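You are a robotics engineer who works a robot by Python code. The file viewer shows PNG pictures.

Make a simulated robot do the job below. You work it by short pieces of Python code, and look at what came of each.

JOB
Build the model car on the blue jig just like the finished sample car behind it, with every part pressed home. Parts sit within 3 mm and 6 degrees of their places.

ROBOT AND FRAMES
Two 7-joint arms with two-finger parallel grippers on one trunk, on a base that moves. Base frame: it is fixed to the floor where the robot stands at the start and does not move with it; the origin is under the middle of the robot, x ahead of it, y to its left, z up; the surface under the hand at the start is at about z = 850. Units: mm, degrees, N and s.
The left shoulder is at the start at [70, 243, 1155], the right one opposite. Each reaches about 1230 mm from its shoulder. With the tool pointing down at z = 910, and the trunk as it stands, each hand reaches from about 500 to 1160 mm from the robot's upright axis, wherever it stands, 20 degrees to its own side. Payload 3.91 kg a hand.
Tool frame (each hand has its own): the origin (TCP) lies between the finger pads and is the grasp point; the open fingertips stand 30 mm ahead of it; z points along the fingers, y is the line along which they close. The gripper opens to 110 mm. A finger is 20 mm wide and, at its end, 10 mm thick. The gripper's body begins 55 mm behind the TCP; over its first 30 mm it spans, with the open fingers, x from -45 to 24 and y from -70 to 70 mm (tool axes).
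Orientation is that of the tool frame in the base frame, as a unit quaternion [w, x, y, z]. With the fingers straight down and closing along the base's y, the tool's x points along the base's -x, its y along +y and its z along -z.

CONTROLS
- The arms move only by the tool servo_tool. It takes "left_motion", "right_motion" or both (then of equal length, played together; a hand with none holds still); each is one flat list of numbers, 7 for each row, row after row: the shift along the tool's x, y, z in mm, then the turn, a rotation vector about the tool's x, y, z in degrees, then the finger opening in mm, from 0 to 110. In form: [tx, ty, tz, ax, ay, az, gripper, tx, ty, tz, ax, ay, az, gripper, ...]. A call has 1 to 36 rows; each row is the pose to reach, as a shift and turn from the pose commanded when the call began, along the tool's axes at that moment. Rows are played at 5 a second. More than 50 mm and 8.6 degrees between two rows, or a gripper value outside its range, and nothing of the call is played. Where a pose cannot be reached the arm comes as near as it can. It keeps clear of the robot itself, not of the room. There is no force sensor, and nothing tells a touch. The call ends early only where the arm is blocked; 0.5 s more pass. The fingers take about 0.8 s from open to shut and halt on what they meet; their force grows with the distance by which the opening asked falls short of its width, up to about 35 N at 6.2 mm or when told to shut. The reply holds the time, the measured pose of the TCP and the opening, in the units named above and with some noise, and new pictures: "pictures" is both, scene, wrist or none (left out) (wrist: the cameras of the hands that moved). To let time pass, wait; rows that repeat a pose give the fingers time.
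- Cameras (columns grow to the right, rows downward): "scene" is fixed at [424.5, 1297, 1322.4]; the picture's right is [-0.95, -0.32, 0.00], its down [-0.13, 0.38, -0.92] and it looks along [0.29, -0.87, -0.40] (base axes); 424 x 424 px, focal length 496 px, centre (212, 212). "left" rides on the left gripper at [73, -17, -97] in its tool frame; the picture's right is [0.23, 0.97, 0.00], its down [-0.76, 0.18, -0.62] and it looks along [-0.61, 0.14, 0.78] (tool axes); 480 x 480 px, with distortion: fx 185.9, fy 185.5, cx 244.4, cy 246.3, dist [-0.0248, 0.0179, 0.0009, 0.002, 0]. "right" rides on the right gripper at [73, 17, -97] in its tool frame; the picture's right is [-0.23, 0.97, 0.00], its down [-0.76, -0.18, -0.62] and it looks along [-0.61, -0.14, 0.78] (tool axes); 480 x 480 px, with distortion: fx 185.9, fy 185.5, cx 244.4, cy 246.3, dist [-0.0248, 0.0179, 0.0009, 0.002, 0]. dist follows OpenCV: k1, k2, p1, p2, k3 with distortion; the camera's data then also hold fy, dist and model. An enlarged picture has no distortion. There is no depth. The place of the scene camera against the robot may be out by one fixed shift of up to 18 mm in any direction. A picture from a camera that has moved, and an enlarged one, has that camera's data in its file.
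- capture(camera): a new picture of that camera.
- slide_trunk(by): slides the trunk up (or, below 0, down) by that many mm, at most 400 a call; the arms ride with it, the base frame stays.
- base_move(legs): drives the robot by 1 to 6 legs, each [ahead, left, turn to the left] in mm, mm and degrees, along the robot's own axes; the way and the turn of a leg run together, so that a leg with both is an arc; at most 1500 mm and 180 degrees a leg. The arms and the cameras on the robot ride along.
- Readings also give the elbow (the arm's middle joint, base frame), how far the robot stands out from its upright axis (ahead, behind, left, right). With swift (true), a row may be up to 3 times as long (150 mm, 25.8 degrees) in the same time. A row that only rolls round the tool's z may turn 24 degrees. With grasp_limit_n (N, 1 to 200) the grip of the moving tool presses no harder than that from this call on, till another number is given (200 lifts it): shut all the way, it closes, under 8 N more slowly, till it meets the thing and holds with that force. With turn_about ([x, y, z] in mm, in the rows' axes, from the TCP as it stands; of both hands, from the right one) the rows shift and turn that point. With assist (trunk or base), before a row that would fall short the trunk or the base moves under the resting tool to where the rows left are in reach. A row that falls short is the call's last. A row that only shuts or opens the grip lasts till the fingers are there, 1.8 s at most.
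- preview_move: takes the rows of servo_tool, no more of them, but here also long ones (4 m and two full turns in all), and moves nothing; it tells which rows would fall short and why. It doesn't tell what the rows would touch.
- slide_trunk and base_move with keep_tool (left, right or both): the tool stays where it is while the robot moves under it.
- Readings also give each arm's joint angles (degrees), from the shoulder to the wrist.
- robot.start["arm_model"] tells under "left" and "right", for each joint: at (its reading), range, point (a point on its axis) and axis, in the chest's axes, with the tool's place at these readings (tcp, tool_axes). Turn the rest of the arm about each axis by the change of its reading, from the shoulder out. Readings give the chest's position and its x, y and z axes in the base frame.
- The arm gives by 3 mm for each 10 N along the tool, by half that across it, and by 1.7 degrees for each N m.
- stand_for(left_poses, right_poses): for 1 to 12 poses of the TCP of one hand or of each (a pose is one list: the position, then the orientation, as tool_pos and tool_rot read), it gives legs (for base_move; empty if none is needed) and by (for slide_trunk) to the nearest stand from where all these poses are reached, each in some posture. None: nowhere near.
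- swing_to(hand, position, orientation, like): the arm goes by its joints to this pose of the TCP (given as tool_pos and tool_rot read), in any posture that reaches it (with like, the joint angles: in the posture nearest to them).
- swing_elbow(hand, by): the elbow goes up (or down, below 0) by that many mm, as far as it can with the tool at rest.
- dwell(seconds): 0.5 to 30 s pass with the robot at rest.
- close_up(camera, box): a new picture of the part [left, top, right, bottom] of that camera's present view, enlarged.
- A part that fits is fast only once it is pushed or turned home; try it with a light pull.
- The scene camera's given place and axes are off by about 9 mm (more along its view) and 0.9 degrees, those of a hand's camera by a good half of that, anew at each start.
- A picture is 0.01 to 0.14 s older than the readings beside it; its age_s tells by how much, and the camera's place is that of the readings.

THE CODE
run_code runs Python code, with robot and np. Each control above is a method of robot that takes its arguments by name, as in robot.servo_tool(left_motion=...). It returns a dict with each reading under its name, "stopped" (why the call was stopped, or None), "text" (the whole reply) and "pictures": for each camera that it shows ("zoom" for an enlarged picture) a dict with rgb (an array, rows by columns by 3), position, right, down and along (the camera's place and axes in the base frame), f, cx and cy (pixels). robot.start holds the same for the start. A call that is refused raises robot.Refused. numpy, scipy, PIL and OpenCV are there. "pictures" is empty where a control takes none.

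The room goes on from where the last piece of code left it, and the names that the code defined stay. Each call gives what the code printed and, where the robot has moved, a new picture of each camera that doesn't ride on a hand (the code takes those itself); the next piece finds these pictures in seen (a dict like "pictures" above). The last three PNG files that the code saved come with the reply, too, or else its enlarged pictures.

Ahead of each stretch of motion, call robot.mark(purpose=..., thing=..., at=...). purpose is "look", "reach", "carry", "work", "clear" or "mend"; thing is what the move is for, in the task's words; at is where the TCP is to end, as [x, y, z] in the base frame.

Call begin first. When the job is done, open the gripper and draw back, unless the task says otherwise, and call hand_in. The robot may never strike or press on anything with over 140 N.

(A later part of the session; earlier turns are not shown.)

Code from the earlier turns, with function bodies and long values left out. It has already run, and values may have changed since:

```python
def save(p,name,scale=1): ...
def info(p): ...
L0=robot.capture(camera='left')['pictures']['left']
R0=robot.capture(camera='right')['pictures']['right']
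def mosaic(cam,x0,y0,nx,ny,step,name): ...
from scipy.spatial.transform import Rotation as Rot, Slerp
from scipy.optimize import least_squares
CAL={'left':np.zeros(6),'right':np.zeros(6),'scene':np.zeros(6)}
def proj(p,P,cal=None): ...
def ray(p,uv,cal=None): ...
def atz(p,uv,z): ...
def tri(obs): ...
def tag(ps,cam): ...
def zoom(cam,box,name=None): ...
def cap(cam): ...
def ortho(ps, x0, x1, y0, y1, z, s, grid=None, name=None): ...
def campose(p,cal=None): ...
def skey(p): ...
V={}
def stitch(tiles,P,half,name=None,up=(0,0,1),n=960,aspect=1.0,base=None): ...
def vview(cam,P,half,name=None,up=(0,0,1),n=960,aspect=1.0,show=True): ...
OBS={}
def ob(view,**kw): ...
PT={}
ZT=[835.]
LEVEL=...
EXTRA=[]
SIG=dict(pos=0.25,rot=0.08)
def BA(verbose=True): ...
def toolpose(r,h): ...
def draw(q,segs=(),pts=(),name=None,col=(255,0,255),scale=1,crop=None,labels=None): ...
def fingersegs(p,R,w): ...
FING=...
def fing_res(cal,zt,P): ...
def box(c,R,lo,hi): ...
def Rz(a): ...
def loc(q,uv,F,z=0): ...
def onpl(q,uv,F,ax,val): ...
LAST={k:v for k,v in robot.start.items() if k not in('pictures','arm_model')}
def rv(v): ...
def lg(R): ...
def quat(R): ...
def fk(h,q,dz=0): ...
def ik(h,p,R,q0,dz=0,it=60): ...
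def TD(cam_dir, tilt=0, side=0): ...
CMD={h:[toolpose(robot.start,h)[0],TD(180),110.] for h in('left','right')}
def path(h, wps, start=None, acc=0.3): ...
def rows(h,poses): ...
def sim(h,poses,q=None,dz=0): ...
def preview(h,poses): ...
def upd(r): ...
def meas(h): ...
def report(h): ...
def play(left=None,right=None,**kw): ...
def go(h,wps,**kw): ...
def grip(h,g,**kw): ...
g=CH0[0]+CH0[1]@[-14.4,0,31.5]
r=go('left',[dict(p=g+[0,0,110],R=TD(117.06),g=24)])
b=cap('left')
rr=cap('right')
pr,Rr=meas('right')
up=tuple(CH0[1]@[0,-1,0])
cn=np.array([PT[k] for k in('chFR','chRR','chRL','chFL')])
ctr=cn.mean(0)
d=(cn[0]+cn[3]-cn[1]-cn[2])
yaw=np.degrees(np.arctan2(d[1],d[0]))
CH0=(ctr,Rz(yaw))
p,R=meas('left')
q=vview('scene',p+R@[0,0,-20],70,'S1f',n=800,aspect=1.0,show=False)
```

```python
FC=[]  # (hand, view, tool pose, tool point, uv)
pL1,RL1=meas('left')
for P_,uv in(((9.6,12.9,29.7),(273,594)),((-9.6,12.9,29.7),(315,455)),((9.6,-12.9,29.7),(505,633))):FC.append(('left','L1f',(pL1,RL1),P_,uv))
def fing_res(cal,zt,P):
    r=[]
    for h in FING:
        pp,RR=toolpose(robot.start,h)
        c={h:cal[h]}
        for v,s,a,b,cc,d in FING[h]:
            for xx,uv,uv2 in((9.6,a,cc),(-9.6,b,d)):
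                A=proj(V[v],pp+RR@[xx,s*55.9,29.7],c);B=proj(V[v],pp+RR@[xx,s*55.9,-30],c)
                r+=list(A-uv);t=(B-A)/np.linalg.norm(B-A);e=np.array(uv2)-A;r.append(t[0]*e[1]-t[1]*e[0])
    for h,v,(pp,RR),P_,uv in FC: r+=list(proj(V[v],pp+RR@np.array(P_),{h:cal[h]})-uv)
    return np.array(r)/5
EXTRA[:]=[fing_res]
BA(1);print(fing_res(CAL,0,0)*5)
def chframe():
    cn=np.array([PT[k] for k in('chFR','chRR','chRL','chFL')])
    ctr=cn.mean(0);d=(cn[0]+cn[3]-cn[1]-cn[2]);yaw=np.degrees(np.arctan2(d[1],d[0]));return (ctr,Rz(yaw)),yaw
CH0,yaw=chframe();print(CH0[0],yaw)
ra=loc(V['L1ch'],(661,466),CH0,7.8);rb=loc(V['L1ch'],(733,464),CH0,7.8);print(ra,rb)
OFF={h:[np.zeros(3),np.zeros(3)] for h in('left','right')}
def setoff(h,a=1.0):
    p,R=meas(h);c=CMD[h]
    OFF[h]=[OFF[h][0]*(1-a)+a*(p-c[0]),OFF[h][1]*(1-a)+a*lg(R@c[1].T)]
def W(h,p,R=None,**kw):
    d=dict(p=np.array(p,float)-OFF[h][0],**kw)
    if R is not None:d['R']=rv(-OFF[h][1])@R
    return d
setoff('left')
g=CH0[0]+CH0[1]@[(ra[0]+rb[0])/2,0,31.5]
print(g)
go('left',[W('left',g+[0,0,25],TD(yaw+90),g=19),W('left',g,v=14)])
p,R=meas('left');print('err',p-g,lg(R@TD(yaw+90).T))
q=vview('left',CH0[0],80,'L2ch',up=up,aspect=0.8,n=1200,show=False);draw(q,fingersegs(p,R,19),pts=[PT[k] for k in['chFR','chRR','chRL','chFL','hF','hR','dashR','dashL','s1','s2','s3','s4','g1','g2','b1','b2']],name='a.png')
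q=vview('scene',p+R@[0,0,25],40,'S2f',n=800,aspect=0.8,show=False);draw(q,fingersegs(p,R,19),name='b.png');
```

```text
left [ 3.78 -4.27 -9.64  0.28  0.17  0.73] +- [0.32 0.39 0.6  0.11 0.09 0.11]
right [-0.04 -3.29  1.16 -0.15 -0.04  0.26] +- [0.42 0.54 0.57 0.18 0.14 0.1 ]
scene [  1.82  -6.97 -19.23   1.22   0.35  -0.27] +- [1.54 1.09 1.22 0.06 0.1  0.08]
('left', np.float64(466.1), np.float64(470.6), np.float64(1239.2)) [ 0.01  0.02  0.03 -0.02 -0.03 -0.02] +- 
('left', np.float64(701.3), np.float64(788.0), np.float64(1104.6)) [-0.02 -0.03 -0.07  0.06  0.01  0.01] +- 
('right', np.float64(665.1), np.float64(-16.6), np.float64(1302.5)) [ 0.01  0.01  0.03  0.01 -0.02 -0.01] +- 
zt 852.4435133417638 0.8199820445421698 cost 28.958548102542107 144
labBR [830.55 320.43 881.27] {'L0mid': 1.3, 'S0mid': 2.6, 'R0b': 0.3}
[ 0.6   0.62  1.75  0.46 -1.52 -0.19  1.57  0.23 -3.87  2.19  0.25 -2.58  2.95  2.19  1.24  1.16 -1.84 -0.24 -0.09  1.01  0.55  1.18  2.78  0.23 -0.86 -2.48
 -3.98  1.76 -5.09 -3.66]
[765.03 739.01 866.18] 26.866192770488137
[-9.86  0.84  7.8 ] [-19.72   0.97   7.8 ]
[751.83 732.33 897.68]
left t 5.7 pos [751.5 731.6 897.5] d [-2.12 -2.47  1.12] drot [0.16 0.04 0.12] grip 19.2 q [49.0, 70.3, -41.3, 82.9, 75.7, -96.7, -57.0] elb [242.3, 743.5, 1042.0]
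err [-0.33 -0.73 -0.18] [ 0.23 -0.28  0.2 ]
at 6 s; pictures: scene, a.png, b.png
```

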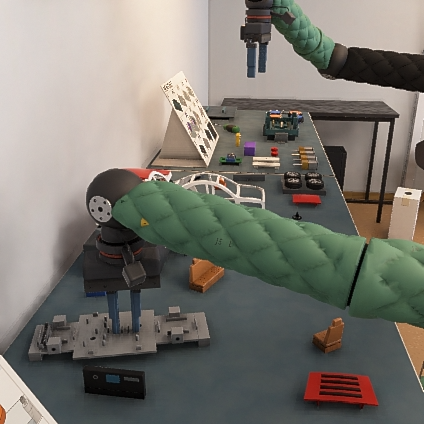

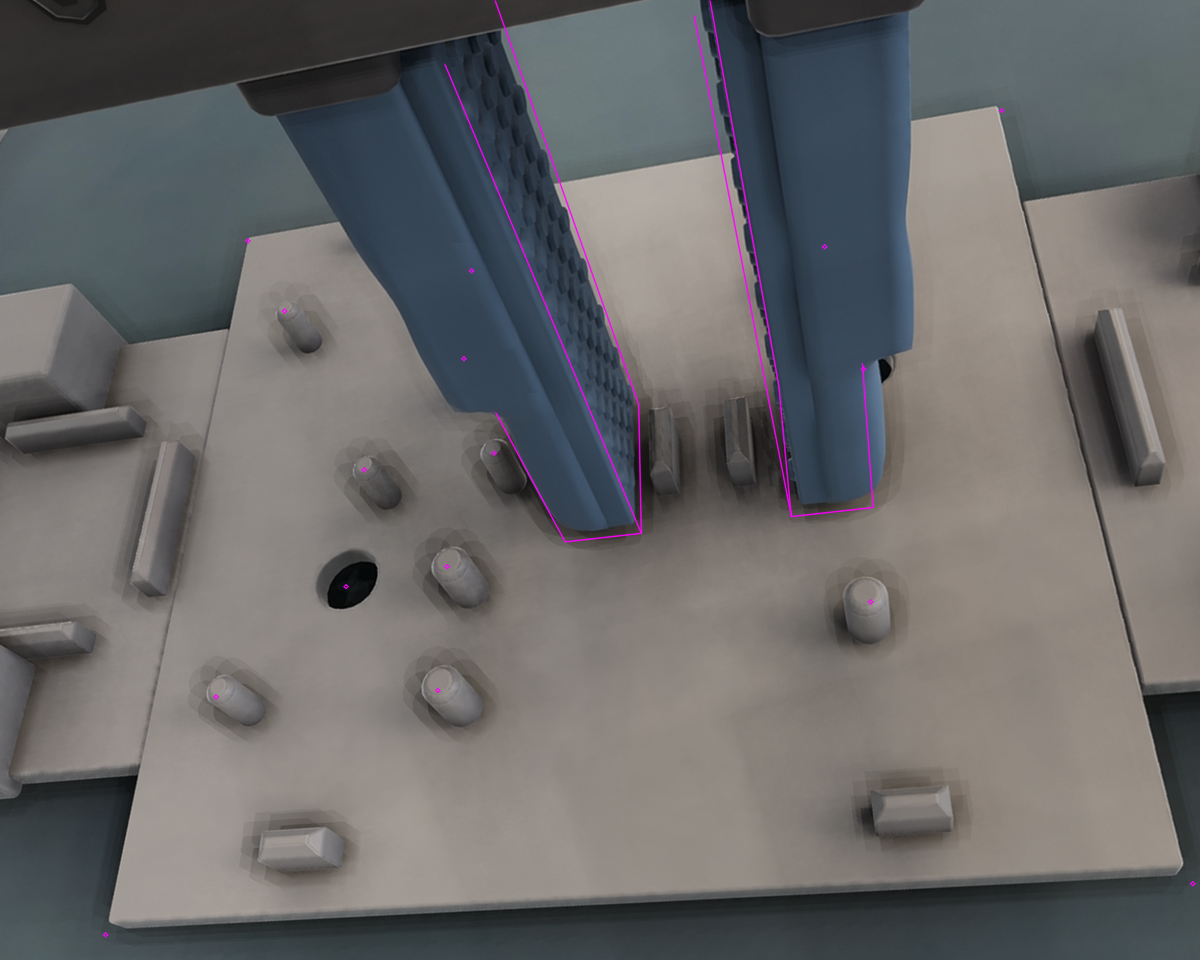

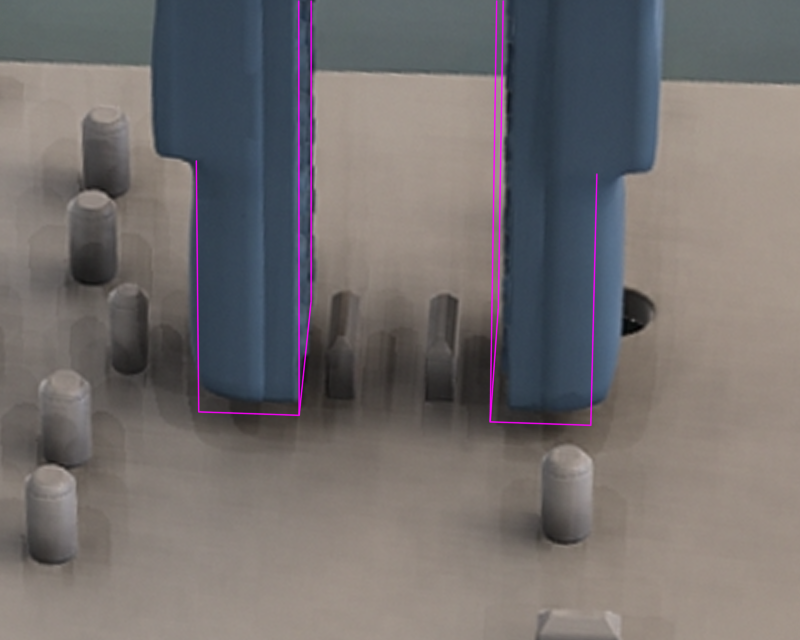

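```python
ob('L2ch',chFR=(248,238),chRR=(998,106),chRL=(1183,866),chFL=(109,922),hF=(348,579),dashR=(286,309),dashL=(219,689),s3=(448,559),s4=(440,680),g1=(364,465),g2=(493,448),b2=(866,591))
ob('S2f',s1=(105,113),s2=(92,198),s3=(65,380),s4=(50,474),g2=(128,290),b2=(567,455));V['S2f']['sig']=3
pL2,RL2=meas('left')
def rawpose(p):
    R=np.array([p['right'],p['down'],p['along']]).T;U,_,Vt=np.linalg.svd(R);return np.array(p['position'],float),U@Vt
MOUNT={'left':[],'right':[]}
def addmount(h,q,pose):
    c,R=rawpose(q);MOUNT[h].append((pose[1].T@(c-pose[0]),pose[1].T@R))
addmount('left',L0,toolpose(robot.start,'left'));addmount('left',V['L1ch'],(pL1,RL1));addmount('left',V['L2ch'],(pL2,RL2))
addmount('right',R0,toolpose(robot.start,'right'));addmount('right',rr,(pr,Rr))
rr=cap('right');addmount('right',rr,meas('right'));print(rr['position'],rr['along']*1000,meas('right')[0])
for h in MOUNT:
    for t,R in MOUNT[h]:print(h,t,lg(R@MOUNT[h][0][1].T))
BA(1);print(fing_res(CAL,0,0)*5)
CH0,yaw=chframe();print(CH0[0],yaw)
```

```text
[ 665.   -17.1 1302.1] [ 605.4 -143.6 -782.9] [ 738.   -35.  1205.2]
left [ 74.09 -17.2  -96.15] [0. 0. 0.]
left [ 74.62 -17.49 -96.61] [-0.01 -0.07  0.01]
left [ 74.04 -17.22 -96.8 ] [ 0.17 -0.22  0.05]
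right [ 74.29  17.71 -97.19] [0. 0. 0.]
right [ 74.19  17.81 -97.29] [0.07 0.06 0.  ]
right [ 73.19  17.71 -96.79] [0.06 0.05 0.  ]
left [ 3.92 -4.45 -9.71  0.22  0.12  0.85] +- [0.32 0.36 0.59 0.09 0.09 0.1 ]
right [ 0.32 -3.04  1.03 -0.06 -0.19  0.29] +- [0.41 0.54 0.57 0.18 0.14 0.1 ]
scene [  0.06  -6.72 -19.23   1.24   0.46  -0.25] +- [1.46 1.06 1.08 0.06 0.1  0.08]
('left', np.float64(466.1), np.float64(470.6), np.float64(1239.2)) [ 0.05 -0.05 -0.02 -0.1  -0.   -0.01] +- 
('left', np.float64(701.3), np.float64(788.0), np.float64(1104.6)) [ 0.22 -0.36 -0.37  0.01 -0.05  0.03] +- 
('left', np.float64(702.0), np.float64(789.3), np.float64(994.3)) [-0.29  0.51  0.31  0.06 -0.01 -0.05] +- 
('right', np.float64(665.1), np.float64(-16.6), np.float64(1302.5)) [ 0.   -0.02  0.04 -0.01 -0.01 -0.02] +- 
zt 852.1207540654868 0.731804611445215 cost 44.109221960963595 180
labBR [830.56 319.4  881.01] {'L0mid': 1.1, 'S0mid': 2.6, 'R0b': 0.2}
[ 0.53  1.38  1.81  0.16 -0.86  0.19  1.24 -0.99 -2.28  1.66 -0.65 -1.23  2.97  2.65  1.01  0.92 -1.65 -0.2  -1.28  1.19  0.2   0.01  3.04  0.37 -0.43 -2.51
 -3.91  1.8  -4.63 -4.22]
[765.82 738.35 865.74] 26.7859718276543
at 6 s; pictures: none, as the robot has not moved
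```

```python
MT={}
def setmount():
    for h in MOUNT:
        MT[h]=(np.mean([t for t,R in MOUNT[h]],0),Rot.from_matrix([R for t,R in MOUNT[h]]).mean().as_matrix())
setmount();print(MT)
def tp(q,cal=None):
    h=q['cam'];c,R=rawpose(q);Rt=R@MT[h][1].T;p=c-Rt@MT[h][0]
    s=(cal or CAL).get(skey(q))
    if s is not None:
        dR=rv(s[3:]);p=c+s[:3]+dR@(p-c);Rt=dR@Rt
    return p,Rt
FC=[] # (view, station view, tool point, uv, sigma)
for P_,uv in(((9.6,13.0,29.7),(273,594)),((-9.6,13.0,29.7),(315,455)),((9.6,-13.0,29.7),(505,633))):FC.append(('L1f','L1f',P_,uv,4))
FC+=[('L2ch','L2ch',(9.6,10.6,29.7),(634,522),4),('L2ch','L2ch',(9.6,-10.6,29.7),(802,504),4)]
FC+=[('S1f','L1f',(9.6,13.0,29.7),(329,678),2),('S1f','L1f',(9.6,-13.0,29.7),(473,680),2),('S2f','L2ch',(9.6,10.6,29.7),(296,401),3),('S2f','L2ch',(9.6,-10.6,29.7),(511,406),3)]
FC+=[('S0grip','L0jig',(9.6,-56,29.7),(511,1016),3),('S0gripR','R0a',(-9.6,-56,29.7),(356,700),2.5),('S0gripR','R0a',(9.6,-56,29.7),(409,700),2.5)]
def fing_res(cal,zt,P):
    r=[]
    for h in FING:
        for v,s,a,b,cc,d in FING[h]:
            pp,RR=tp(V[v],cal)
            for xx,uv,uv2 in((9.6,a,cc),(-9.6,b,d)):
                A,B=proj(V[v],[pp+RR@[xx,s*56,29.7],pp+RR@[xx,s*56,-30]],cal)
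                r+=list((A-uv)/4);t=(B-A)/np.linalg.norm(B-A);e=np.array(uv2)-A;r.append((t[0]*e[1]-t[1]*e[0])/4)
    for v,sv,P_,uv,sg in FC:
        pp,RR=tp(V[sv],cal);r+=list((proj(V[v],pp+RR@np.array(P_),cal)-uv)/sg)
    return np.array(r)
EXTRA[:]=[fing_res]
BA(1);print(fing_res(CAL,0,0))
CH0,yaw=chframe();print(CH0[0],yaw)
p,R=tp(V['L2ch']);print((p-CH0[0])@CH0[1],lg(R@TD(yaw+90).T))
for k in['chFR','chRR','chRL','chFL','hF','hR','dashR','dashL','s1','s2','s3','s4','g1','g2','b1','b2']:print(k,(PT[k]-CH0[0])@CH0[1])
print(PT['pinF'],PT['pinR'])
```

```text
{'left': (array([ 74.25, -17.3 , -96.52]), array([[ 0.23, -0.76, -0.61],
       [ 0.97,  0.18,  0.14],
       [ 0.  , -0.62,  0.78]])), 'right': (array([ 73.89,  17.74, -97.09]), array([[-0.23, -0.76, -0.61],
       [ 0.97, -0.18, -0.14],
       [ 0.  , -0.62,  0.78]]))}
left [ 4.11 -4.9  -9.16  0.2   0.13  0.83] +- [0.25 0.29 0.36 0.09 0.08 0.07]
right [ 0.29 -3.65  0.85 -0.2  -0.2   0.26] +- [0.35 0.41 0.45 0.13 0.12 0.09]
scene [  0.09  -5.86 -19.29   1.25   0.44  -0.25] +- [1.13 0.81 0.95 0.05 0.07 0.06]
('left', np.float64(466.1), np.float64(470.6), np.float64(1239.2)) [ 0.03 -0.08 -0.01 -0.12 -0.02 -0.02] +- 
('left', np.float64(701.3), np.float64(788.0), np.float64(1104.6)) [ 0.26 -0.33 -0.35  0.03 -0.04  0.03] +- 
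('left', np.float64(702.0), np.float64(789.3), np.float64(994.3)) [-0.31  0.56  0.29  0.07 -0.   -0.05] +- 
('right', np.float64(665.1), np.float64(-16.6), np.float64(1302.5)) [-0.   -0.03  0.04 -0.02 -0.01 -0.01] +- 
zt 851.2862236987551 0.4901627407801259 cost 48.11795847401622 198
[-0.17 -0.13  0.45 -0.23 -0.64  0.14  0.4  -0.4  -0.71  0.49 -0.29 -0.44  0.45  0.28  0.15 -0.01 -0.76 -0.04 -0.2   0.19 -0.11  0.12  0.68 -0.1  -0.17 -0.7
 -0.97  0.22 -0.43 -0.96 -0.03  0.07  0.01 -0.31  0.07 -0.06  0.87  0.35 -0.03 -0.03 -0.57  0.68 -1.76  0.16  0.8  -0.08 -1.1   0.4 ]
[766.01 738.5  864.9 ] 26.803879319525453
[-16.24   0.68  33.23] [ 0.14 -0.24  0.19]
chFR [ 60.88 -55.31   0.01]
chRR [-60.81 -55.31   0.03]
chRL [-60.74  55.31  -0.03]
chFL [60.67 55.31 -0.01]
hF [34.9  11.97  0.01]
hR [-36.   -12.19   0.  ]
dashR [ 45.66 -29.77   9.37]
dashL [45.54 30.3   9.43]
s1 [ 16.79 -31.84   9.41]
s2 [ 16.9  -16.11   9.4 ]
s3 [16.95 15.83  9.4 ]
s4 [16.86 31.88  9.39]
g1 [29.77  0.06  9.38]
g2 [11.82  0.06  9.37]
b1 [-32.9  -26.05   9.42]
b2 [-33.04  25.97   9.43]
[564.75 295.97 901.8 ] [525.97 359.66 901.77]
at 6 s; pictures: none, as the robot has not moved
```

```python
SIG['pos']=0.45
def nudge(h,d,rot=(0,0,0),g=None,n=1):
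    p,R,g0=CMD[h]
    return [(p+np.array(d,float)*(k+1)/n,rv(np.array(rot,float)*(k+1)/n)@R,g0 if g is None else g) for k in range(n)]
ps=nudge('left',CH0[1]@[1.2,-0.7,-2.1],rot=(-0.1,0.2,-0.2))
ps+= [(ps[-1][0],ps[-1][1],19),(ps[-1][0],ps[-1][1],0)]
play(left=ps)
q=vview('left',CH0[0],80,'L3ch',up=up,aspect=0.8,n=1200)
zt=ZT[0]
A=atz(V['L0mid'],(316,432),zt);B=atz(V['R0b'],(580,496),zt);print(A,B,np.degrees(np.arctan2(*(B-A)[1::-1])))
TY=12.55;TB=Rz(TY)
def tb(P):return np.array(P)@TB
print('ped',tb(A),tb(B))
F0=(np.zeros(3),TB)
T=onpl(V['R0b'],(487,439),F0,0,tb(B)[0]);print(T,tb(atz(V['R0b'],(430,140),T[2])))
print('wall',tb(atz(V['L0mid'],(100,152),zt)),tb(atz(V['S0ch'],(200,165),zt)))
print('poster',tb(atz(V['L0ch'],(259,83),zt)),'posterR',tb(atz(V['S0r'],(297,196),zt)))
for k in('labTL','pinF','w1','w4','stw','haA','haD','hoodFL','hoodNR','roofFL','T_bench','T_body'):print(k,tb(PT[k]))
```

```text
left t 7.0 pos [752.7 733.6 893.7] d [-2.31 -0.39 -0.58] drot [ 0.06 -0.04  0.32] grip 12.3 q [49.0, 70.2, -41.3, 82.6, 75.6, -96.7, -57.2] elb [243.9, 742.8, 1040.0]
[782.57 547.12 851.29] [850.58 238.94 851.29] -77.55508237578812
ped [882.76 364.   851.29] [882.18  48.41 851.29]
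[882.18  47.39 920.15] [1022.2    46.57  920.15]
wall [1069.78  417.59  851.29] [1066.81  522.27  851.29]
poster [1058.49  797.57  851.29] posterR [ 867.14 -386.13  851.29]
labTL [880.8  280.55 905.3 ]
pinF [615.57 166.18 901.8 ]
w1 [ 595.97 -250.49  883.64]
w4 [ 534.3  -189.13  883.64]
stw [595.65  18.66 868.11]
haA [614.04 633.44 879.15]
haD [527.42 666.82 862.08]
hoodFL [860.5  179.23 865.99]
hoodNR [760.79 127.97 859.16]
roofFL [601.65 -68.49 861.71]
T_bench [788.89 401.34 851.32]
T_body [676.95  10.29 851.23]
at 7 s; pictures: scene, L3ch.png
```

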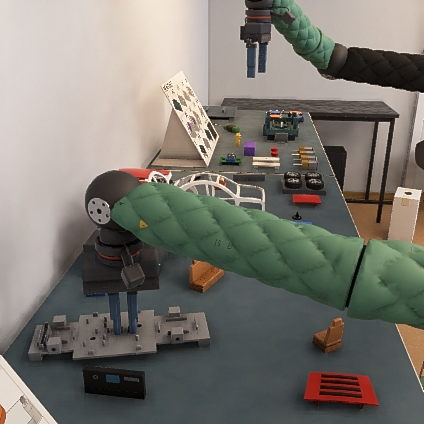

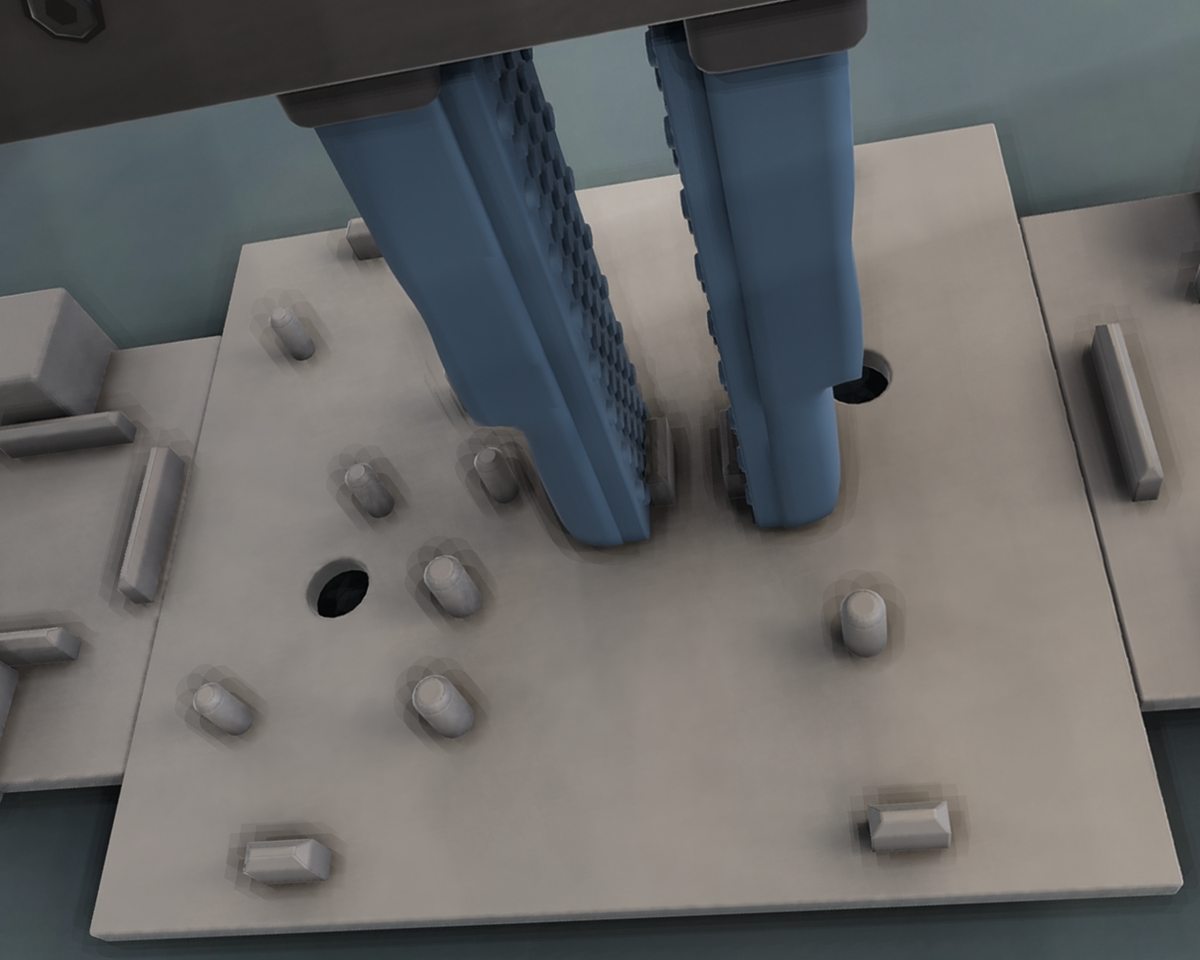

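```python
CHM={k:(PT[k]-CH0[0])@CH0[1] for k in['chFR','chRR','chRL','chFL','hF','hR','dashR','dashL','s1','s2','s3','s4','g1','g2','b1','b2']}
def mul(A,B):return (A[0]+A[1]@B[0],A[1]@B[1])
def inv(A):return (-A[1].T@A[0],A[1].T)
def app(F,P):return np.array(P,float)@F[1].T+F[0]
def hd(R):return float(np.degrees(np.arctan2(R[1,0],R[0,0])))
def fitpose(obs,F0,sig=(1e3,)*6,quiet=False):
    # obs: (view, model point, uv); sig: prior on shift (base) and turn (base)
    def F(x):return (F0[0]+x[:3],rv(x[3:])@F0[1])
    def res(x):
        f=F(x);return np.r_[np.concatenate([(proj(V[v],app(f,P))-np.array(uv))/V[v].get('sig',1.2) for v,P,uv in obs]),x/np.array(sig)]
    s=least_squares(res,np.zeros(6),loss='soft_l1',f_scale=2);f=F(s.x)
    if not quiet:
        print('fit',f[0],'yaw %.2f'%hd(f[1]),'tilt',np.degrees(f[1][:2,2]),'d',s.x,'sd',np.sqrt(np.diag(np.linalg.pinv(s.jac.T@s.jac))))
        print(' res',np.round([np.linalg.norm(proj(V[v],app(f,P))-np.array(uv)) for v,P,uv in obs],1))
    return f
def pts(view,M,**kw):return [(view,M[k],uv) for k,uv in kw.items()]
F=fitpose(pts('L3ch',CHM,chFR=(242,245),chRR=(993,124),chRL=(1184,885),chFL=(90,935),hF=(337,587),dashR=(281,314),dashL=(207,697),s3=(442,568),s4=(432,690),g1=(357,472),g2=(487,457),b2=(864,605)),CH0)
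T=tp(V['L3ch']);print(T[0],LAST['left_tool_pos'])
HOLD=mul(inv(T),F);print('in hand',HOLD[0],lg(HOLD[1]@(TD(90).T).T))
# obstacles
def tbox(u0,u1,v0,v1,z1,z0=840):return (TB@np.array([(u0+u1)/2,(v0+v1)/2,(z0+z1)/2]),TB,np.array([u1-u0,v1-v0,z1-z0])/2)
def pbox(x,y,yaw,a,b,h):return (np.array([x,y,851+h/2]),Rz(yaw),np.array([a,b,h])/2)
ENV=dict(table=tbox(470,1070,-900,1300,851.3,700),wall=tbox(1072,1200,-1500,1500,2500),ped=tbox(882,1023,47,364,920),sample=tbox(895,1010,60,352,1022,920),
 posterL=tbox(860,1070,790,1150,1110),posterR=tbox(860,1070,-750,-385,1110),jig=tbox(561,646,122,280,861),jigb=tbox(569,638,150,252,902),
 dash=pbox(728,832,13,95,16,44),shifter=pbox(868,635,25,36,16,30),seat2=pbox(450,645,45,36,36,52),hatch=pbox(422,754,13,96,44,32),bench=pbox(700,518,-10,34,84,52),seat1=pbox(700,410,45,36,36,52),
 rad=pbox(780,415,-55,54,10,32),hood=pbox(757,326,13,106,52,18),body=pbox(790,135,13,265,112,85),stw=pbox(577,148,0,26,26,19),roof=pbox(575,30,13,82,58,16),tray=tbox(502,628,-283,-156,886),
 engine=pbox(830,0,20,36,36,34),batt=pbox(1015,105,20,34,56,28),bumpR=pbox(770,-95,20,102,30,26),bumpF=pbox(925,-50,80,102,30,26))
def boxpts(lo,hi,step=8):
    ax=[np.linspace(lo[i],hi[i],max(2,int(np.ceil((hi[i]-lo[i])/step))+1)) for i in range(3)]
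    G=np.stack(np.meshgrid(*ax,indexing='ij'),-1).reshape(-1,3)
    return G[((np.abs(G-np.array(lo))<1e-6)|(np.abs(G-np.array(hi))<1e-6)).any(1)]
def cylpts(r,z0,z1):return np.array([[r*np.cos(a),r*np.sin(a),z] for a in np.arange(0,6.28,0.3) for z in np.arange(z0,z1+1,10)])
def sph(r):
    i=np.arange(120)+.5;ph=np.arccos(1-2*i/120);th=np.pi*(1+5**.5)*i;return r*np.c_[np.cos(th)*np.sin(ph),np.sin(th)*np.sin(ph),np.cos(ph)]
def gparts(h,g):
    sy=-1 if h=='left' else 1
    f=[]
    for s in(1,-1):
        a=np.vstack([boxpts([-10,g/2,5],[10,g/2+11.5,30],5),boxpts([-11,g/2,-47],[11,g/2+15,5]),boxpts([-13,g/2+2,-56],[13,g/2+17,-45])]);f.append(a*[1,s,1])
    return dict(fing=np.vstack(f),palm=np.vstack([boxpts([-25,-58,-102],[25,58,-55]),boxpts([-45,-18,-100],[-25,18,-57])]),
      cam=boxpts([35,sy*17-20,-135],[97,sy*17+20,-80]),wrist=np.vstack([cylpts(40,-190,-100),sph(52)+[0,0,-190]]))
def sdist(P,B):
    d=np.abs((P-B[0])@B[1])-B[2];return np.linalg.norm(np.maximum(d,0),axis=1)+np.minimum(d.max(1),0)
def armpts(h,q,dz=0):
    pp,RR,J,_=fk(h,q,dz);off=np.array([9.5,4,-8])
    return np.vstack([np.linspace(J[1],J[3],12),np.linspace(J[3],J[5],12)[1:-1]])+off
def check(h,poses,held=None,skip=(),q=None,dz=0,thr=25,other=True):
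    S=sim(h,poses,q,dz);best={}
    o='right' if h=='left' else 'left'
    if other:
        op,oR,og=CMD[o];OP=np.vstack(list(gparts(o,og).values()))[::3]@oR.T+op;OA=armpts(o,LAST[o+'_joint angles'])
    def put(k,d,i):
        if d<best.get(k,(1e9,))[0]:best[k]=(round(float(d),1),i)
    from scipy.spatial import cKDTree
    for i,((p,R,g),(qq,e)) in enumerate(zip(poses,S)):
        G=gparts(h,g)
        if held is not None:G['held']=held
        Gw={n:P@R.T+p+OFF[h][0] for n,P in G.items()};A=armpts(h,qq,dz)
        for k,B in ENV.items():
            if k in skip:continue
            for n,P in Gw.items():put((n,k),sdist(P,B).min(),i)
            put(('arm',k),sdist(A,B).min()-60,i)
        if other:
            allp=np.vstack(list(Gw.values()))[::3];t=cKDTree(allp)
            put(('hand','ohand'),t.query(OP)[0].min(),i);put(('hand','oarm'),t.query(OA)[0].min()-60,i)
            t=cKDTree(A);put(('arm','ohand'),t.query(OP)[0].min()-60,i);put(('arm','oarm'),t.query(OA)[0].min()-120,i)
    print(h,len(poses),'rows; ik err %.1f'%max(e for _,e in S),'q end',np.round(S[-1][0]),{'%s-%s'%k:v for k,v in best.items() if v[0]<thr})
    return S[-1][0]
chpts=np.vstack([boxpts([-144,-38,-14],[126,38,14]),boxpts([-61,-55,-4],[61,55,9])])
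d=PT['pinF']-PT['pinR'];dm=CHM['hF']-CHM['hR'];jy=np.degrees(np.arctan2(d[1],d[0])-np.arctan2(dm[1],dm[0]))
CJ=((PT['pinF']+PT['pinR'])/2-Rz(jy)@((CHM['hF']+CHM['hR'])/2)+[0,0,-1],Rz(jy));print(CJ[0],jy)
Tg=mul(CJ,inv(HOLD));print(Tg[0],hd(Tg[1]))
OFF['left']=[np.array([-2,-1,0.3]),np.array([0.05,0,0.2])]
p0=CMD['left'][0]
ps=path('left',[dict(p=p0+[0,0,85],v=30,r=40),dict(p=[610,580,985],R=TD(75),r=60),W('left',Tg[0]+[0,0,45],Tg[1])])
check('left',ps,app(HOLD,chpts));print(preview('left',ps))
```

```text
fit [766.97 738.96 864.28] yaw 26.80 tilt [-0.33 -0.02] d [ 0.96  0.46 -0.62  0.02 -0.33 -0.  ] sd [0.07 0.06 0.12 0.11 0.13 0.06]
 res [0.4 0.4 0.5 0.6 1.6 1.5 0.4 1.  0.8 0.7 1.5 0.6]
[753.61 732.66 895.  ] [752.7, 733.6, 893.7]
in hand [-0.36 14.61 30.79] [-0.01 -0.03  0.07]
[545.59 327.3  900.78] -77.47990823832924
[542.75 341.63 931.58] 12.587937603639737
left 19 rows; ik err 0.1 q end [  50.   68.  -43.  133.   86. -106. -109.] {'fing-table': (22.8, 0), 'held-table': (7.7, 0)}
every row is in reach
at 7 s; pictures: scene
```

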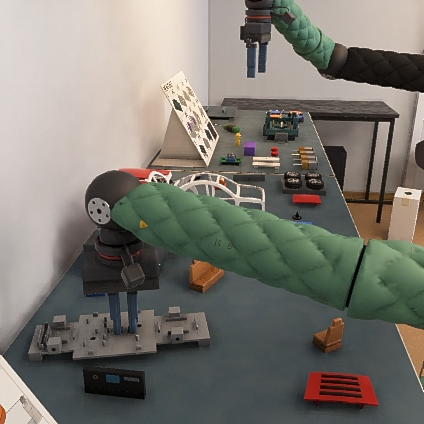

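```python
robot.mark(purpose='carry',thing='chassis',at=[float(x) for x in Tg[0]])
ps=path('left',[dict(p=p0+[0,0,95],v=30,r=40),dict(p=[610,580,1000],R=TD(75),r=60),W('left',Tg[0]+[0,0,70],Tg[1])])
play(left=ps)
upc=tuple(CJ[1]@[0,-1,0])
q=vview('left',CJ[0]+[0,0,50],100,'L4',up=upc,aspect=0.8,n=1200)
addmount('left',q,meas('left'));print(MOUNT['left'][-1][0])
q=vview('scene',CJ[0]+[0,0,20],100,'S4',aspect=0.9,n=1000)
```

```text
left t 11.2 pos [ 543.5  339.7 1001.1] d [-1.25 -2.93 -0.18] drot [-0.19  0.   -0.1 ] grip 12.3 q [56.0, 69.0, -45.8, 134.3, 89.5, -106.3, -107.1] elb [264.2, 736.9, 1056.7]
[ 72.32 -19.36 -97.71]
at 11 s; pictures: scene, L4.png, S4.png
```

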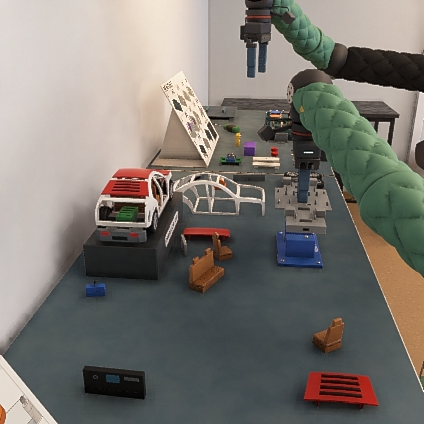

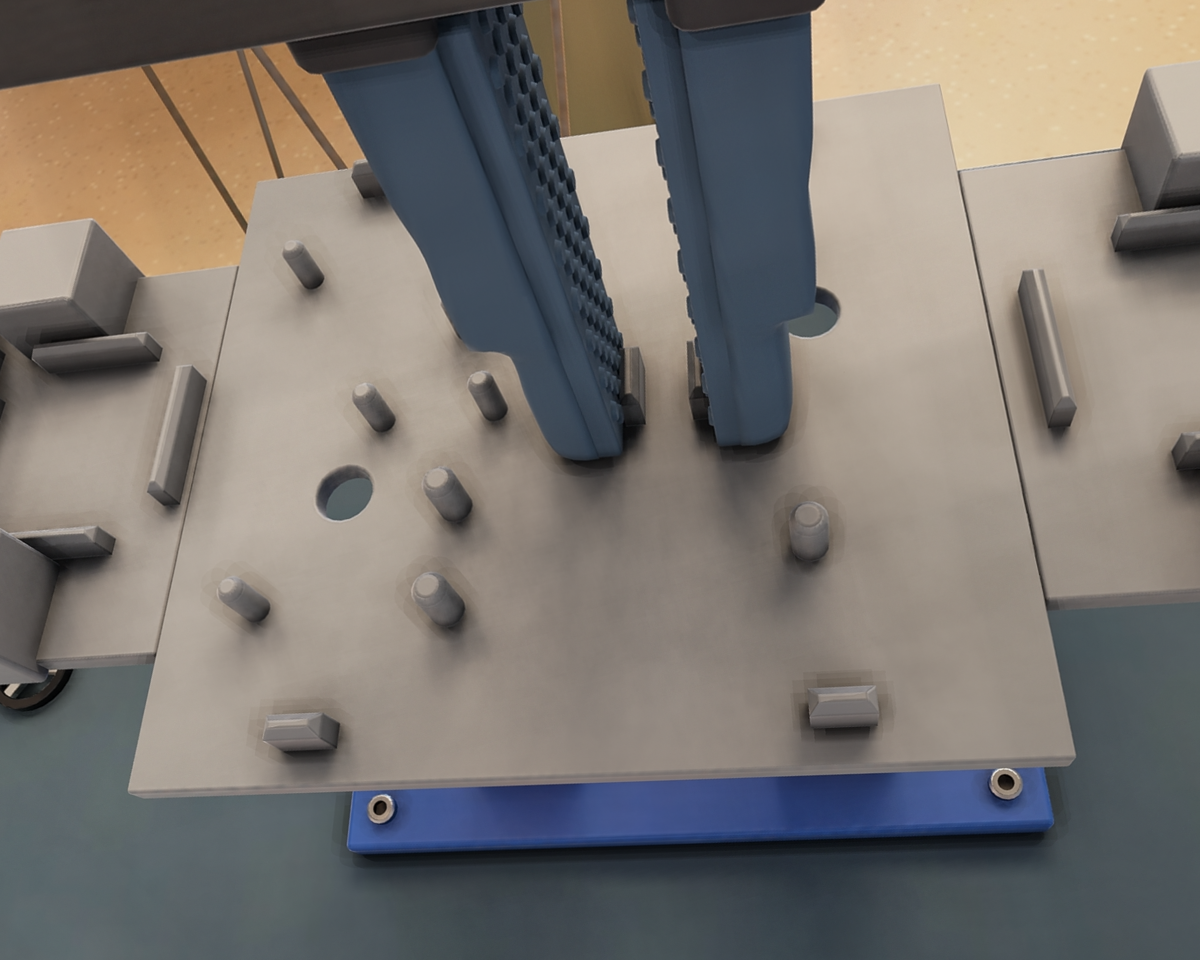

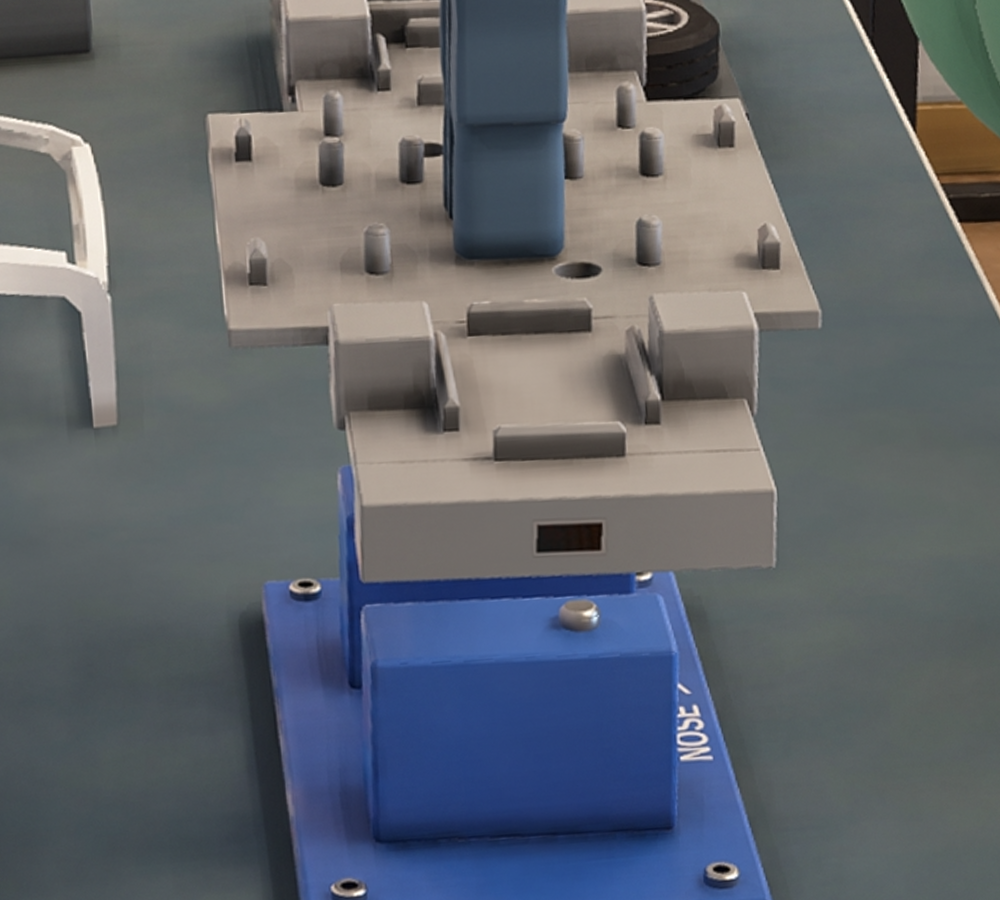

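```python
MT['left']=(np.array([73.2,-17.4,-97.]),MT['left'][1]);MT['right']=(np.array([73.2,17.4,-97.]),MT['right'][1])
CAL['mtleft']=np.zeros(6);CAL['mtright']=np.zeros(6)
def tp(q,cal=None):
    C=cal or CAL
    h=q['cam'];c,R=rawpose(q);m=C['mt'+h];Rt=R@(rv(m[3:])@MT[h][1]).T;p=c-Rt@(MT[h][0]+m[:3])
    s=C.get(skey(q))
    if s is not None:
        dR=rv(s[3:]);p=c+s[:3]+dR@(p-c);Rt=dR@Rt
    return p,Rt
def BA(verbose=1):
    names=[k for k in OBS if len(OBS[k])>=2]
    for k in names:
        if k not in PT: PT[k]=tri([(V[v],uv) for v,uv in OBS[k].items()])[0]
    views=sorted({v for k in names for v in OBS[k]})
    sts=sorted({skey(V[v]) for v in views if V[v]['cam']!='scene'}|{skey(V[f[1]]) for f in FC})
    keys=['left','right','scene','mtleft','mtright']+sts
    x0=np.concatenate([CAL.get(k,np.zeros(6)) for k in keys]+[ZT]+[PT[k] for k in names])
    byv={v:([i for i,k in enumerate(names) if v in OBS[k]],np.array([OBS[k][v] for k in names if v in OBS[k]])) for v in views}
    idx={k:i for i,k in enumerate(names)}
    def un(x):
        cal={k:x[6*i:6*i+6] for i,k in enumerate(keys)};n=6*len(keys)
        return cal,x[n],x[n+1:].reshape(-1,3)
    def res(x):
        cal,zt,P=un(x);r=[]
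        for v,(ii,uv) in byv.items(): r.append(((proj(V[v],P[ii],cal)-uv)/V[v].get('sig',1.2)).ravel())
        for k in ('left','right'): r.append(cal[k]/np.array([6,6,6,.5,.5,.5]));r.append(cal['mt'+k]/np.array([.5,.5,.5,.06,.06,.06]))
        r.append(cal['scene']/np.array([12,12,18,.9,.9,.9]))
        for k in sts: r.append(cal[k]/np.array([SIG['pos']]*3+[SIG['rot']]*3))
        r.append(np.array([(P[idx[k],2]-zt)/0.4 for k in names if k.startswith('T_')]))
        for g in LEVEL:
            z=np.array([P[idx[k],2] for k in g if k in idx])
            if len(z)>1:r.append((z-z.mean())/0.15)
        for f in EXTRA: r.append(np.ravel(f(cal,zt,{k:P[i] for k,i in idx.items()})))
        return np.concatenate(r)
    s=least_squares(res,x0,loss='soft_l1',f_scale=2.0,x_scale='jac',max_nfev=12)
    cal,zt,P=un(s.x);CAL.update({k:v.copy() for k,v in cal.items()});ZT[0]=zt
    for k,i in idx.items():PT[k]=P[i].copy()
    if verbose:
        for i,k in enumerate(keys): print(k if i<5 else [v for v in V if skey(V[v])==k][0],CAL[k])
        print('zt %.2f cost %.1f dof %d'%(zt,s.cost,len(s.fun)-len(s.x)))
        for k in names:
            e={v:np.round(np.linalg.norm(proj(V[v],PT[k])-uv)/V[v].get('sig',1.2),1) for v,uv in OBS[k].items()}
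            if verbose>1 or max(e.values())>2.5: print(k,PT[k],{a:float(b) for a,b in e.items()})
ob('L4',sFR=(380,808),sFL=(1006,783))
ob('S4',sFR=(305,585),sFL=(349,885),sNL=(721,870),pinR=(579,608))
BA()
CH0,yaw=chframe();CHM={k:(PT[k]-CH0[0])@CH0[1] for k in CHM}
def jigframe():
    d=PT['pinF']-PT['pinR'];dm=CHM['hF']-CHM['hR'];jy=np.degrees(np.arctan2(d[1],d[0])-np.arctan2(dm[1],dm[0]))
    d2=PT['sFR']-PT['sFL'];print('jig yaw',jy,np.degrees(np.arctan2(d2[1],d2[0])),np.linalg.norm(d),np.linalg.norm(dm))
    return ((PT['pinF']+PT['pinR'])/2-Rz(jy)@((CHM['hF']+CHM['hR'])/2)+[0,0,-1],Rz(jy))
CJ=jigframe();print(CJ[0])
o1=pts('L4',CHM,chFR=(257,182),chRR=(939,85),chRL=(1075,757),chFL=(128,792),hF=(344,492),dashR=(292,246),dashL=(228,586),s3=(436,478),s4=(426,584),g1=(362,390),g2=(479,379),b2=(809,514))
o2=pts('S4',CHM,chFL=(207,114),chFR=(739,99),chRR=(820,311),chRL=(229,330),hR=(577,270),b1=(648,218),b2=(376,227),s1=(651,130),s4=(331,140),dashL=(333,94),dashR=(625,86))
F0=(CJ[0]+[0,0,70],CJ[1])
Fa=fitpose(o1,F0);Fb=fitpose(o2,F0);F=fitpose(o1+o2,F0)
print('in car frame',(F[0]-F0[0])@CJ[1],(Fa[0]-F0[0])@CJ[1],(Fb[0]-F0[0])@CJ[1])
T=tp(V['L4']);H=mul(inv(T),F);print(T[0],T[0]-CMD['left'][0],H[0],lg(H[1]@TD(90)))
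print('block top',onpl(V['S4'],(676,653),CJ,0,-51.5),onpl(V['S4'],(372,666),CJ,0,-51.5))
```

```text
left [ 4.22 -5.96 -9.61  0.24  0.13  0.8 ]
right [ 0.46 -4.26  0.38 -0.23 -0.26  0.24]
scene [  0.83  -5.24 -21.19   1.24   0.43  -0.27]
mtleft [-0.04  0.21 -0.04 -0.02 -0.01 -0.  ]
mtright [-0.    0.12  0.04 -0.01 -0.    0.  ]
L0jig [ 0.08 -0.06  0.13 -0.06 -0.04 -0.01]
L4 [ 0.04  0.06  0.01  0.01 -0.    0.03]
L1ch [ 0.35 -0.48 -0.39  0.03 -0.01  0.02]
L2ch [-0.48  0.6   0.2   0.05 -0.01 -0.06]
R0a [-0.02 -0.09  0.01 -0.02 -0.   -0.  ]
zt 850.50 cost 36.6 dof 210
jig yaw -77.41447079166946 -77.37350951728395 74.68023428682187 75.02140490921094
[544.65 327.25 900.08]
fit [544.65 327.16 971.  ] yaw -77.87 tilt [-0.06  0.17] d [ 0.   -0.09  0.91 -0.17 -0.06 -0.46] sd [0.08 0.07 0.13 0.15 0.12 0.07]
 res [0.4 0.5 1.  0.4 1.4 0.7 1.1 1.5 0.9 0.2 1.2 0.3]
fit [545.4  323.96 970.36] yaw -77.96 tilt [0.13 0.1 ] d [ 0.75 -3.29  0.28 -0.1   0.13 -0.54] sd [0.24 1.81 0.66 0.12 0.12 0.09]
 res [1.7 0.8 0.7 0.5 1.6 0.7 1.2 0.8 0.6 1.9 1.7]
fit [544.87 327.29 971.45] yaw -77.93 tilt [0.05 0.  ] d [ 0.23  0.04  1.37 -0.    0.05 -0.52] sd [0.05 0.07 0.08 0.09 0.1  0.06]
 res [0.5 2.6 2.9 1.6 1.3 1.3 2.1 1.4 0.6 0.8 1.6 0.1 2.  2.3 1.7 1.  2.6 1.5 1.1 1.3 0.5 1.7 1.3]
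in car frame [0.01 0.23 1.37] [ 0.09 -0.02  0.91] [3.38 0.02 0.28]
[ 542.1   341.82 1001.84] [-2.65 -0.81  0.57] [-0.31 14.68 30.45] [0.22 0.03 0.14]
block top [-51.5  -29.48  -2.24] [-51.5   29.52  -2.51]
at 11 s; pictures: none, as the robot has not moved
```

```python
def now(h):
    return tp(cap(h))
def seto(h,T=None):
    T=T or now(h);c=CMD[h];OFF[h]=[T[0]-c[0],lg(T[1]@c[1].T)];return T
def err(h,Tg,F=None):
    T=now(h);e=T[0]-Tg[0];r=lg(T[1]@Tg[1].T)
    if F is not None:e=e@F[1];r=r@F[1]
    print('err',e,'rot',r,'off',T[0]-CMD[h][0],lg(T[1]@CMD[h][1].T));return T
HOLD=mul(inv(T),Fa)
Tg=mul((CJ[0]+[0,0,0.5],CJ[1]),inv(HOLD))
seto('left',T)
go('left',[W('left',Tg[0]+[0,0,7],Tg[1],v=25)])
T=err('left',Tg,CJ)
q=vview('left',CJ[0]+[0,0,5],60,'L5',up=upc,aspect=0.6,n=900,show=False)
F=mul(T,HOLD)
circ=lambda c,r,R=np.eye(3):np.array([c+R@[r*np.cos(a),r*np.sin(a),0] for a in np.linspace(0,2*np.pi,37)])
draw(q,[circ(PT['pinF'],3.3),circ(PT['pinR'],3.3)],pts=[app(F,v) for v in CHM.values()],name='a.png')
q=vview('scene',CJ[0]+[0,0,0],70,'S5',aspect=0.8,n=900,show=False);draw(q,[circ(PT['pinF'],3.3),circ(PT['pinR'],3.3)],pts=[app(F,v) for v in CHM.values()],name='b.png');
```

```text
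left t 12.3 pos [543.4 340.3 938.3] d [-1.26 -2.31  0.39] drot [0.06 0.22 0.01] grip 12.3 q [50.6, 69.6, -48.7, 134.3, 82.8, -101.7, -108.0] elb [249.5, 736.7, 1037.9]
err [0.96 0.23 6.38] rot [-0.03  0.28  0.13] off [-2.21 -1.7  -0.05] [ 0.08  0.16 -0.06]
at 12 s; pictures: scene, a.png, b.png
```

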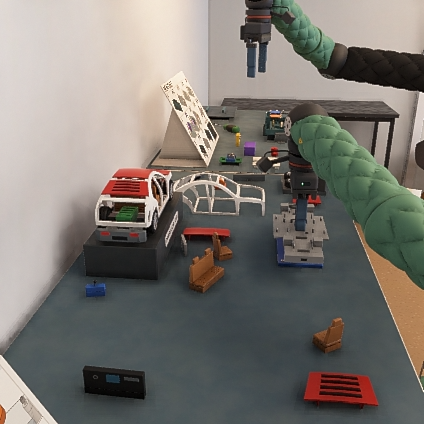

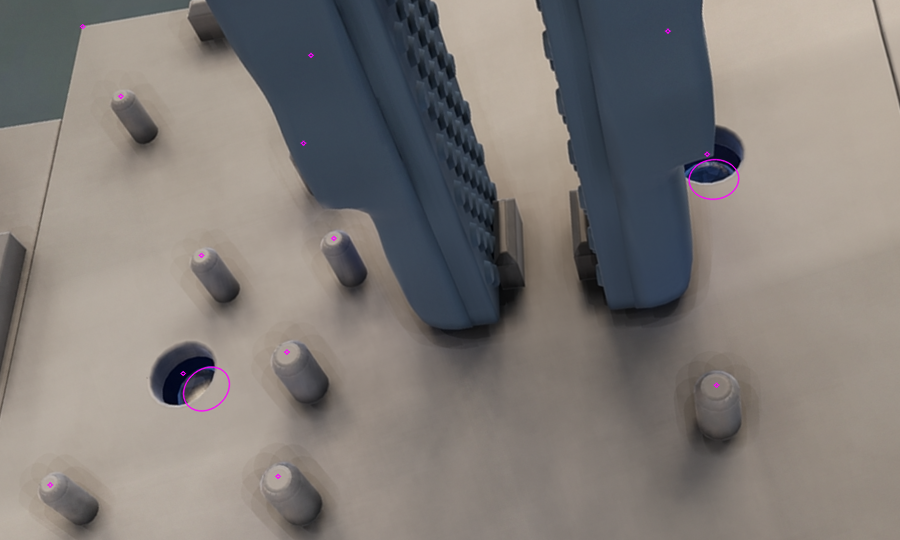

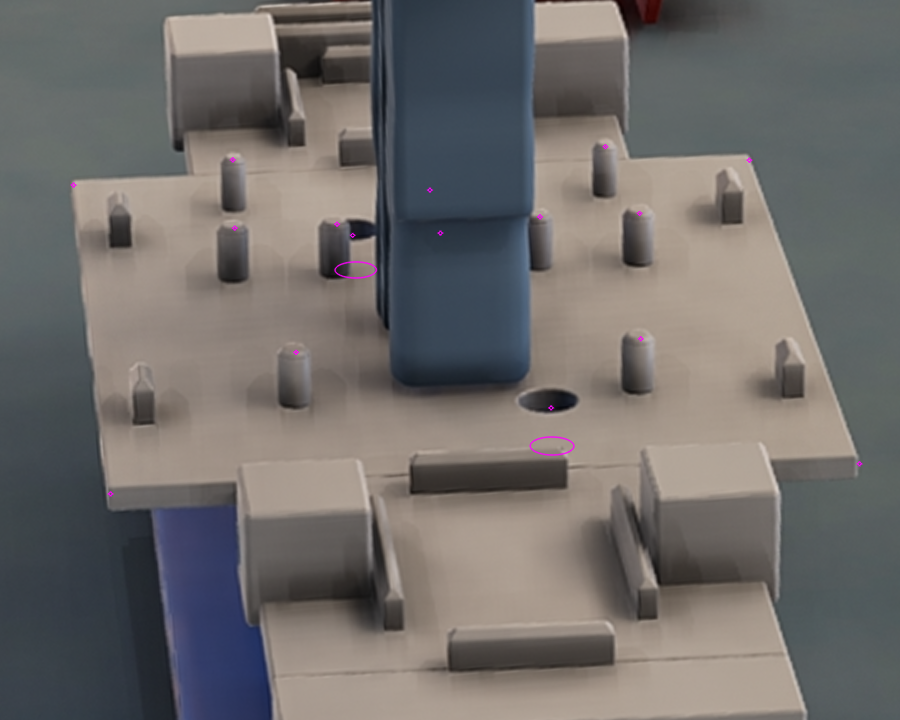

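```python
seto('left',T)
robot.mark(purpose='work',thing='chassis',at=[float(x) for x in Tg[0]])
go('left',[W('left',Tg[0]+[0,0,4]+CJ[1]@[0.1,0.1,0],Tg[1],v=4,r=1),W('left',Tg[0]+[0,0,-4.5],v=4)])
T=err('left',Tg,CJ)
q=vview('left',CJ[0]+[0,0,0],80,'L6',up=upc,aspect=0.8,n=1100)
q=vview('scene',CJ[0]+[0,0,0],70,'S6',aspect=0.8,n=900)
```

```text
left t 13.3 pos [541.6 340.2 932.8] d [-2.62 -3.29  5.77] drot [-0.24  0.26  0.14] grip 12.6 q [49.7, 70.0, -48.8, 134.2, 82.4, -100.3, -108.5] elb [247.3, 737.8, 1039.4]
err [-0.18 -0.32  0.09] rot [ 0.1  -0.35  0.06] off [-2.56 -1.58  4.54] [-0.23 -0.01  0.  ]
at 13 s; pictures: scene, L6.png, S6.png
```

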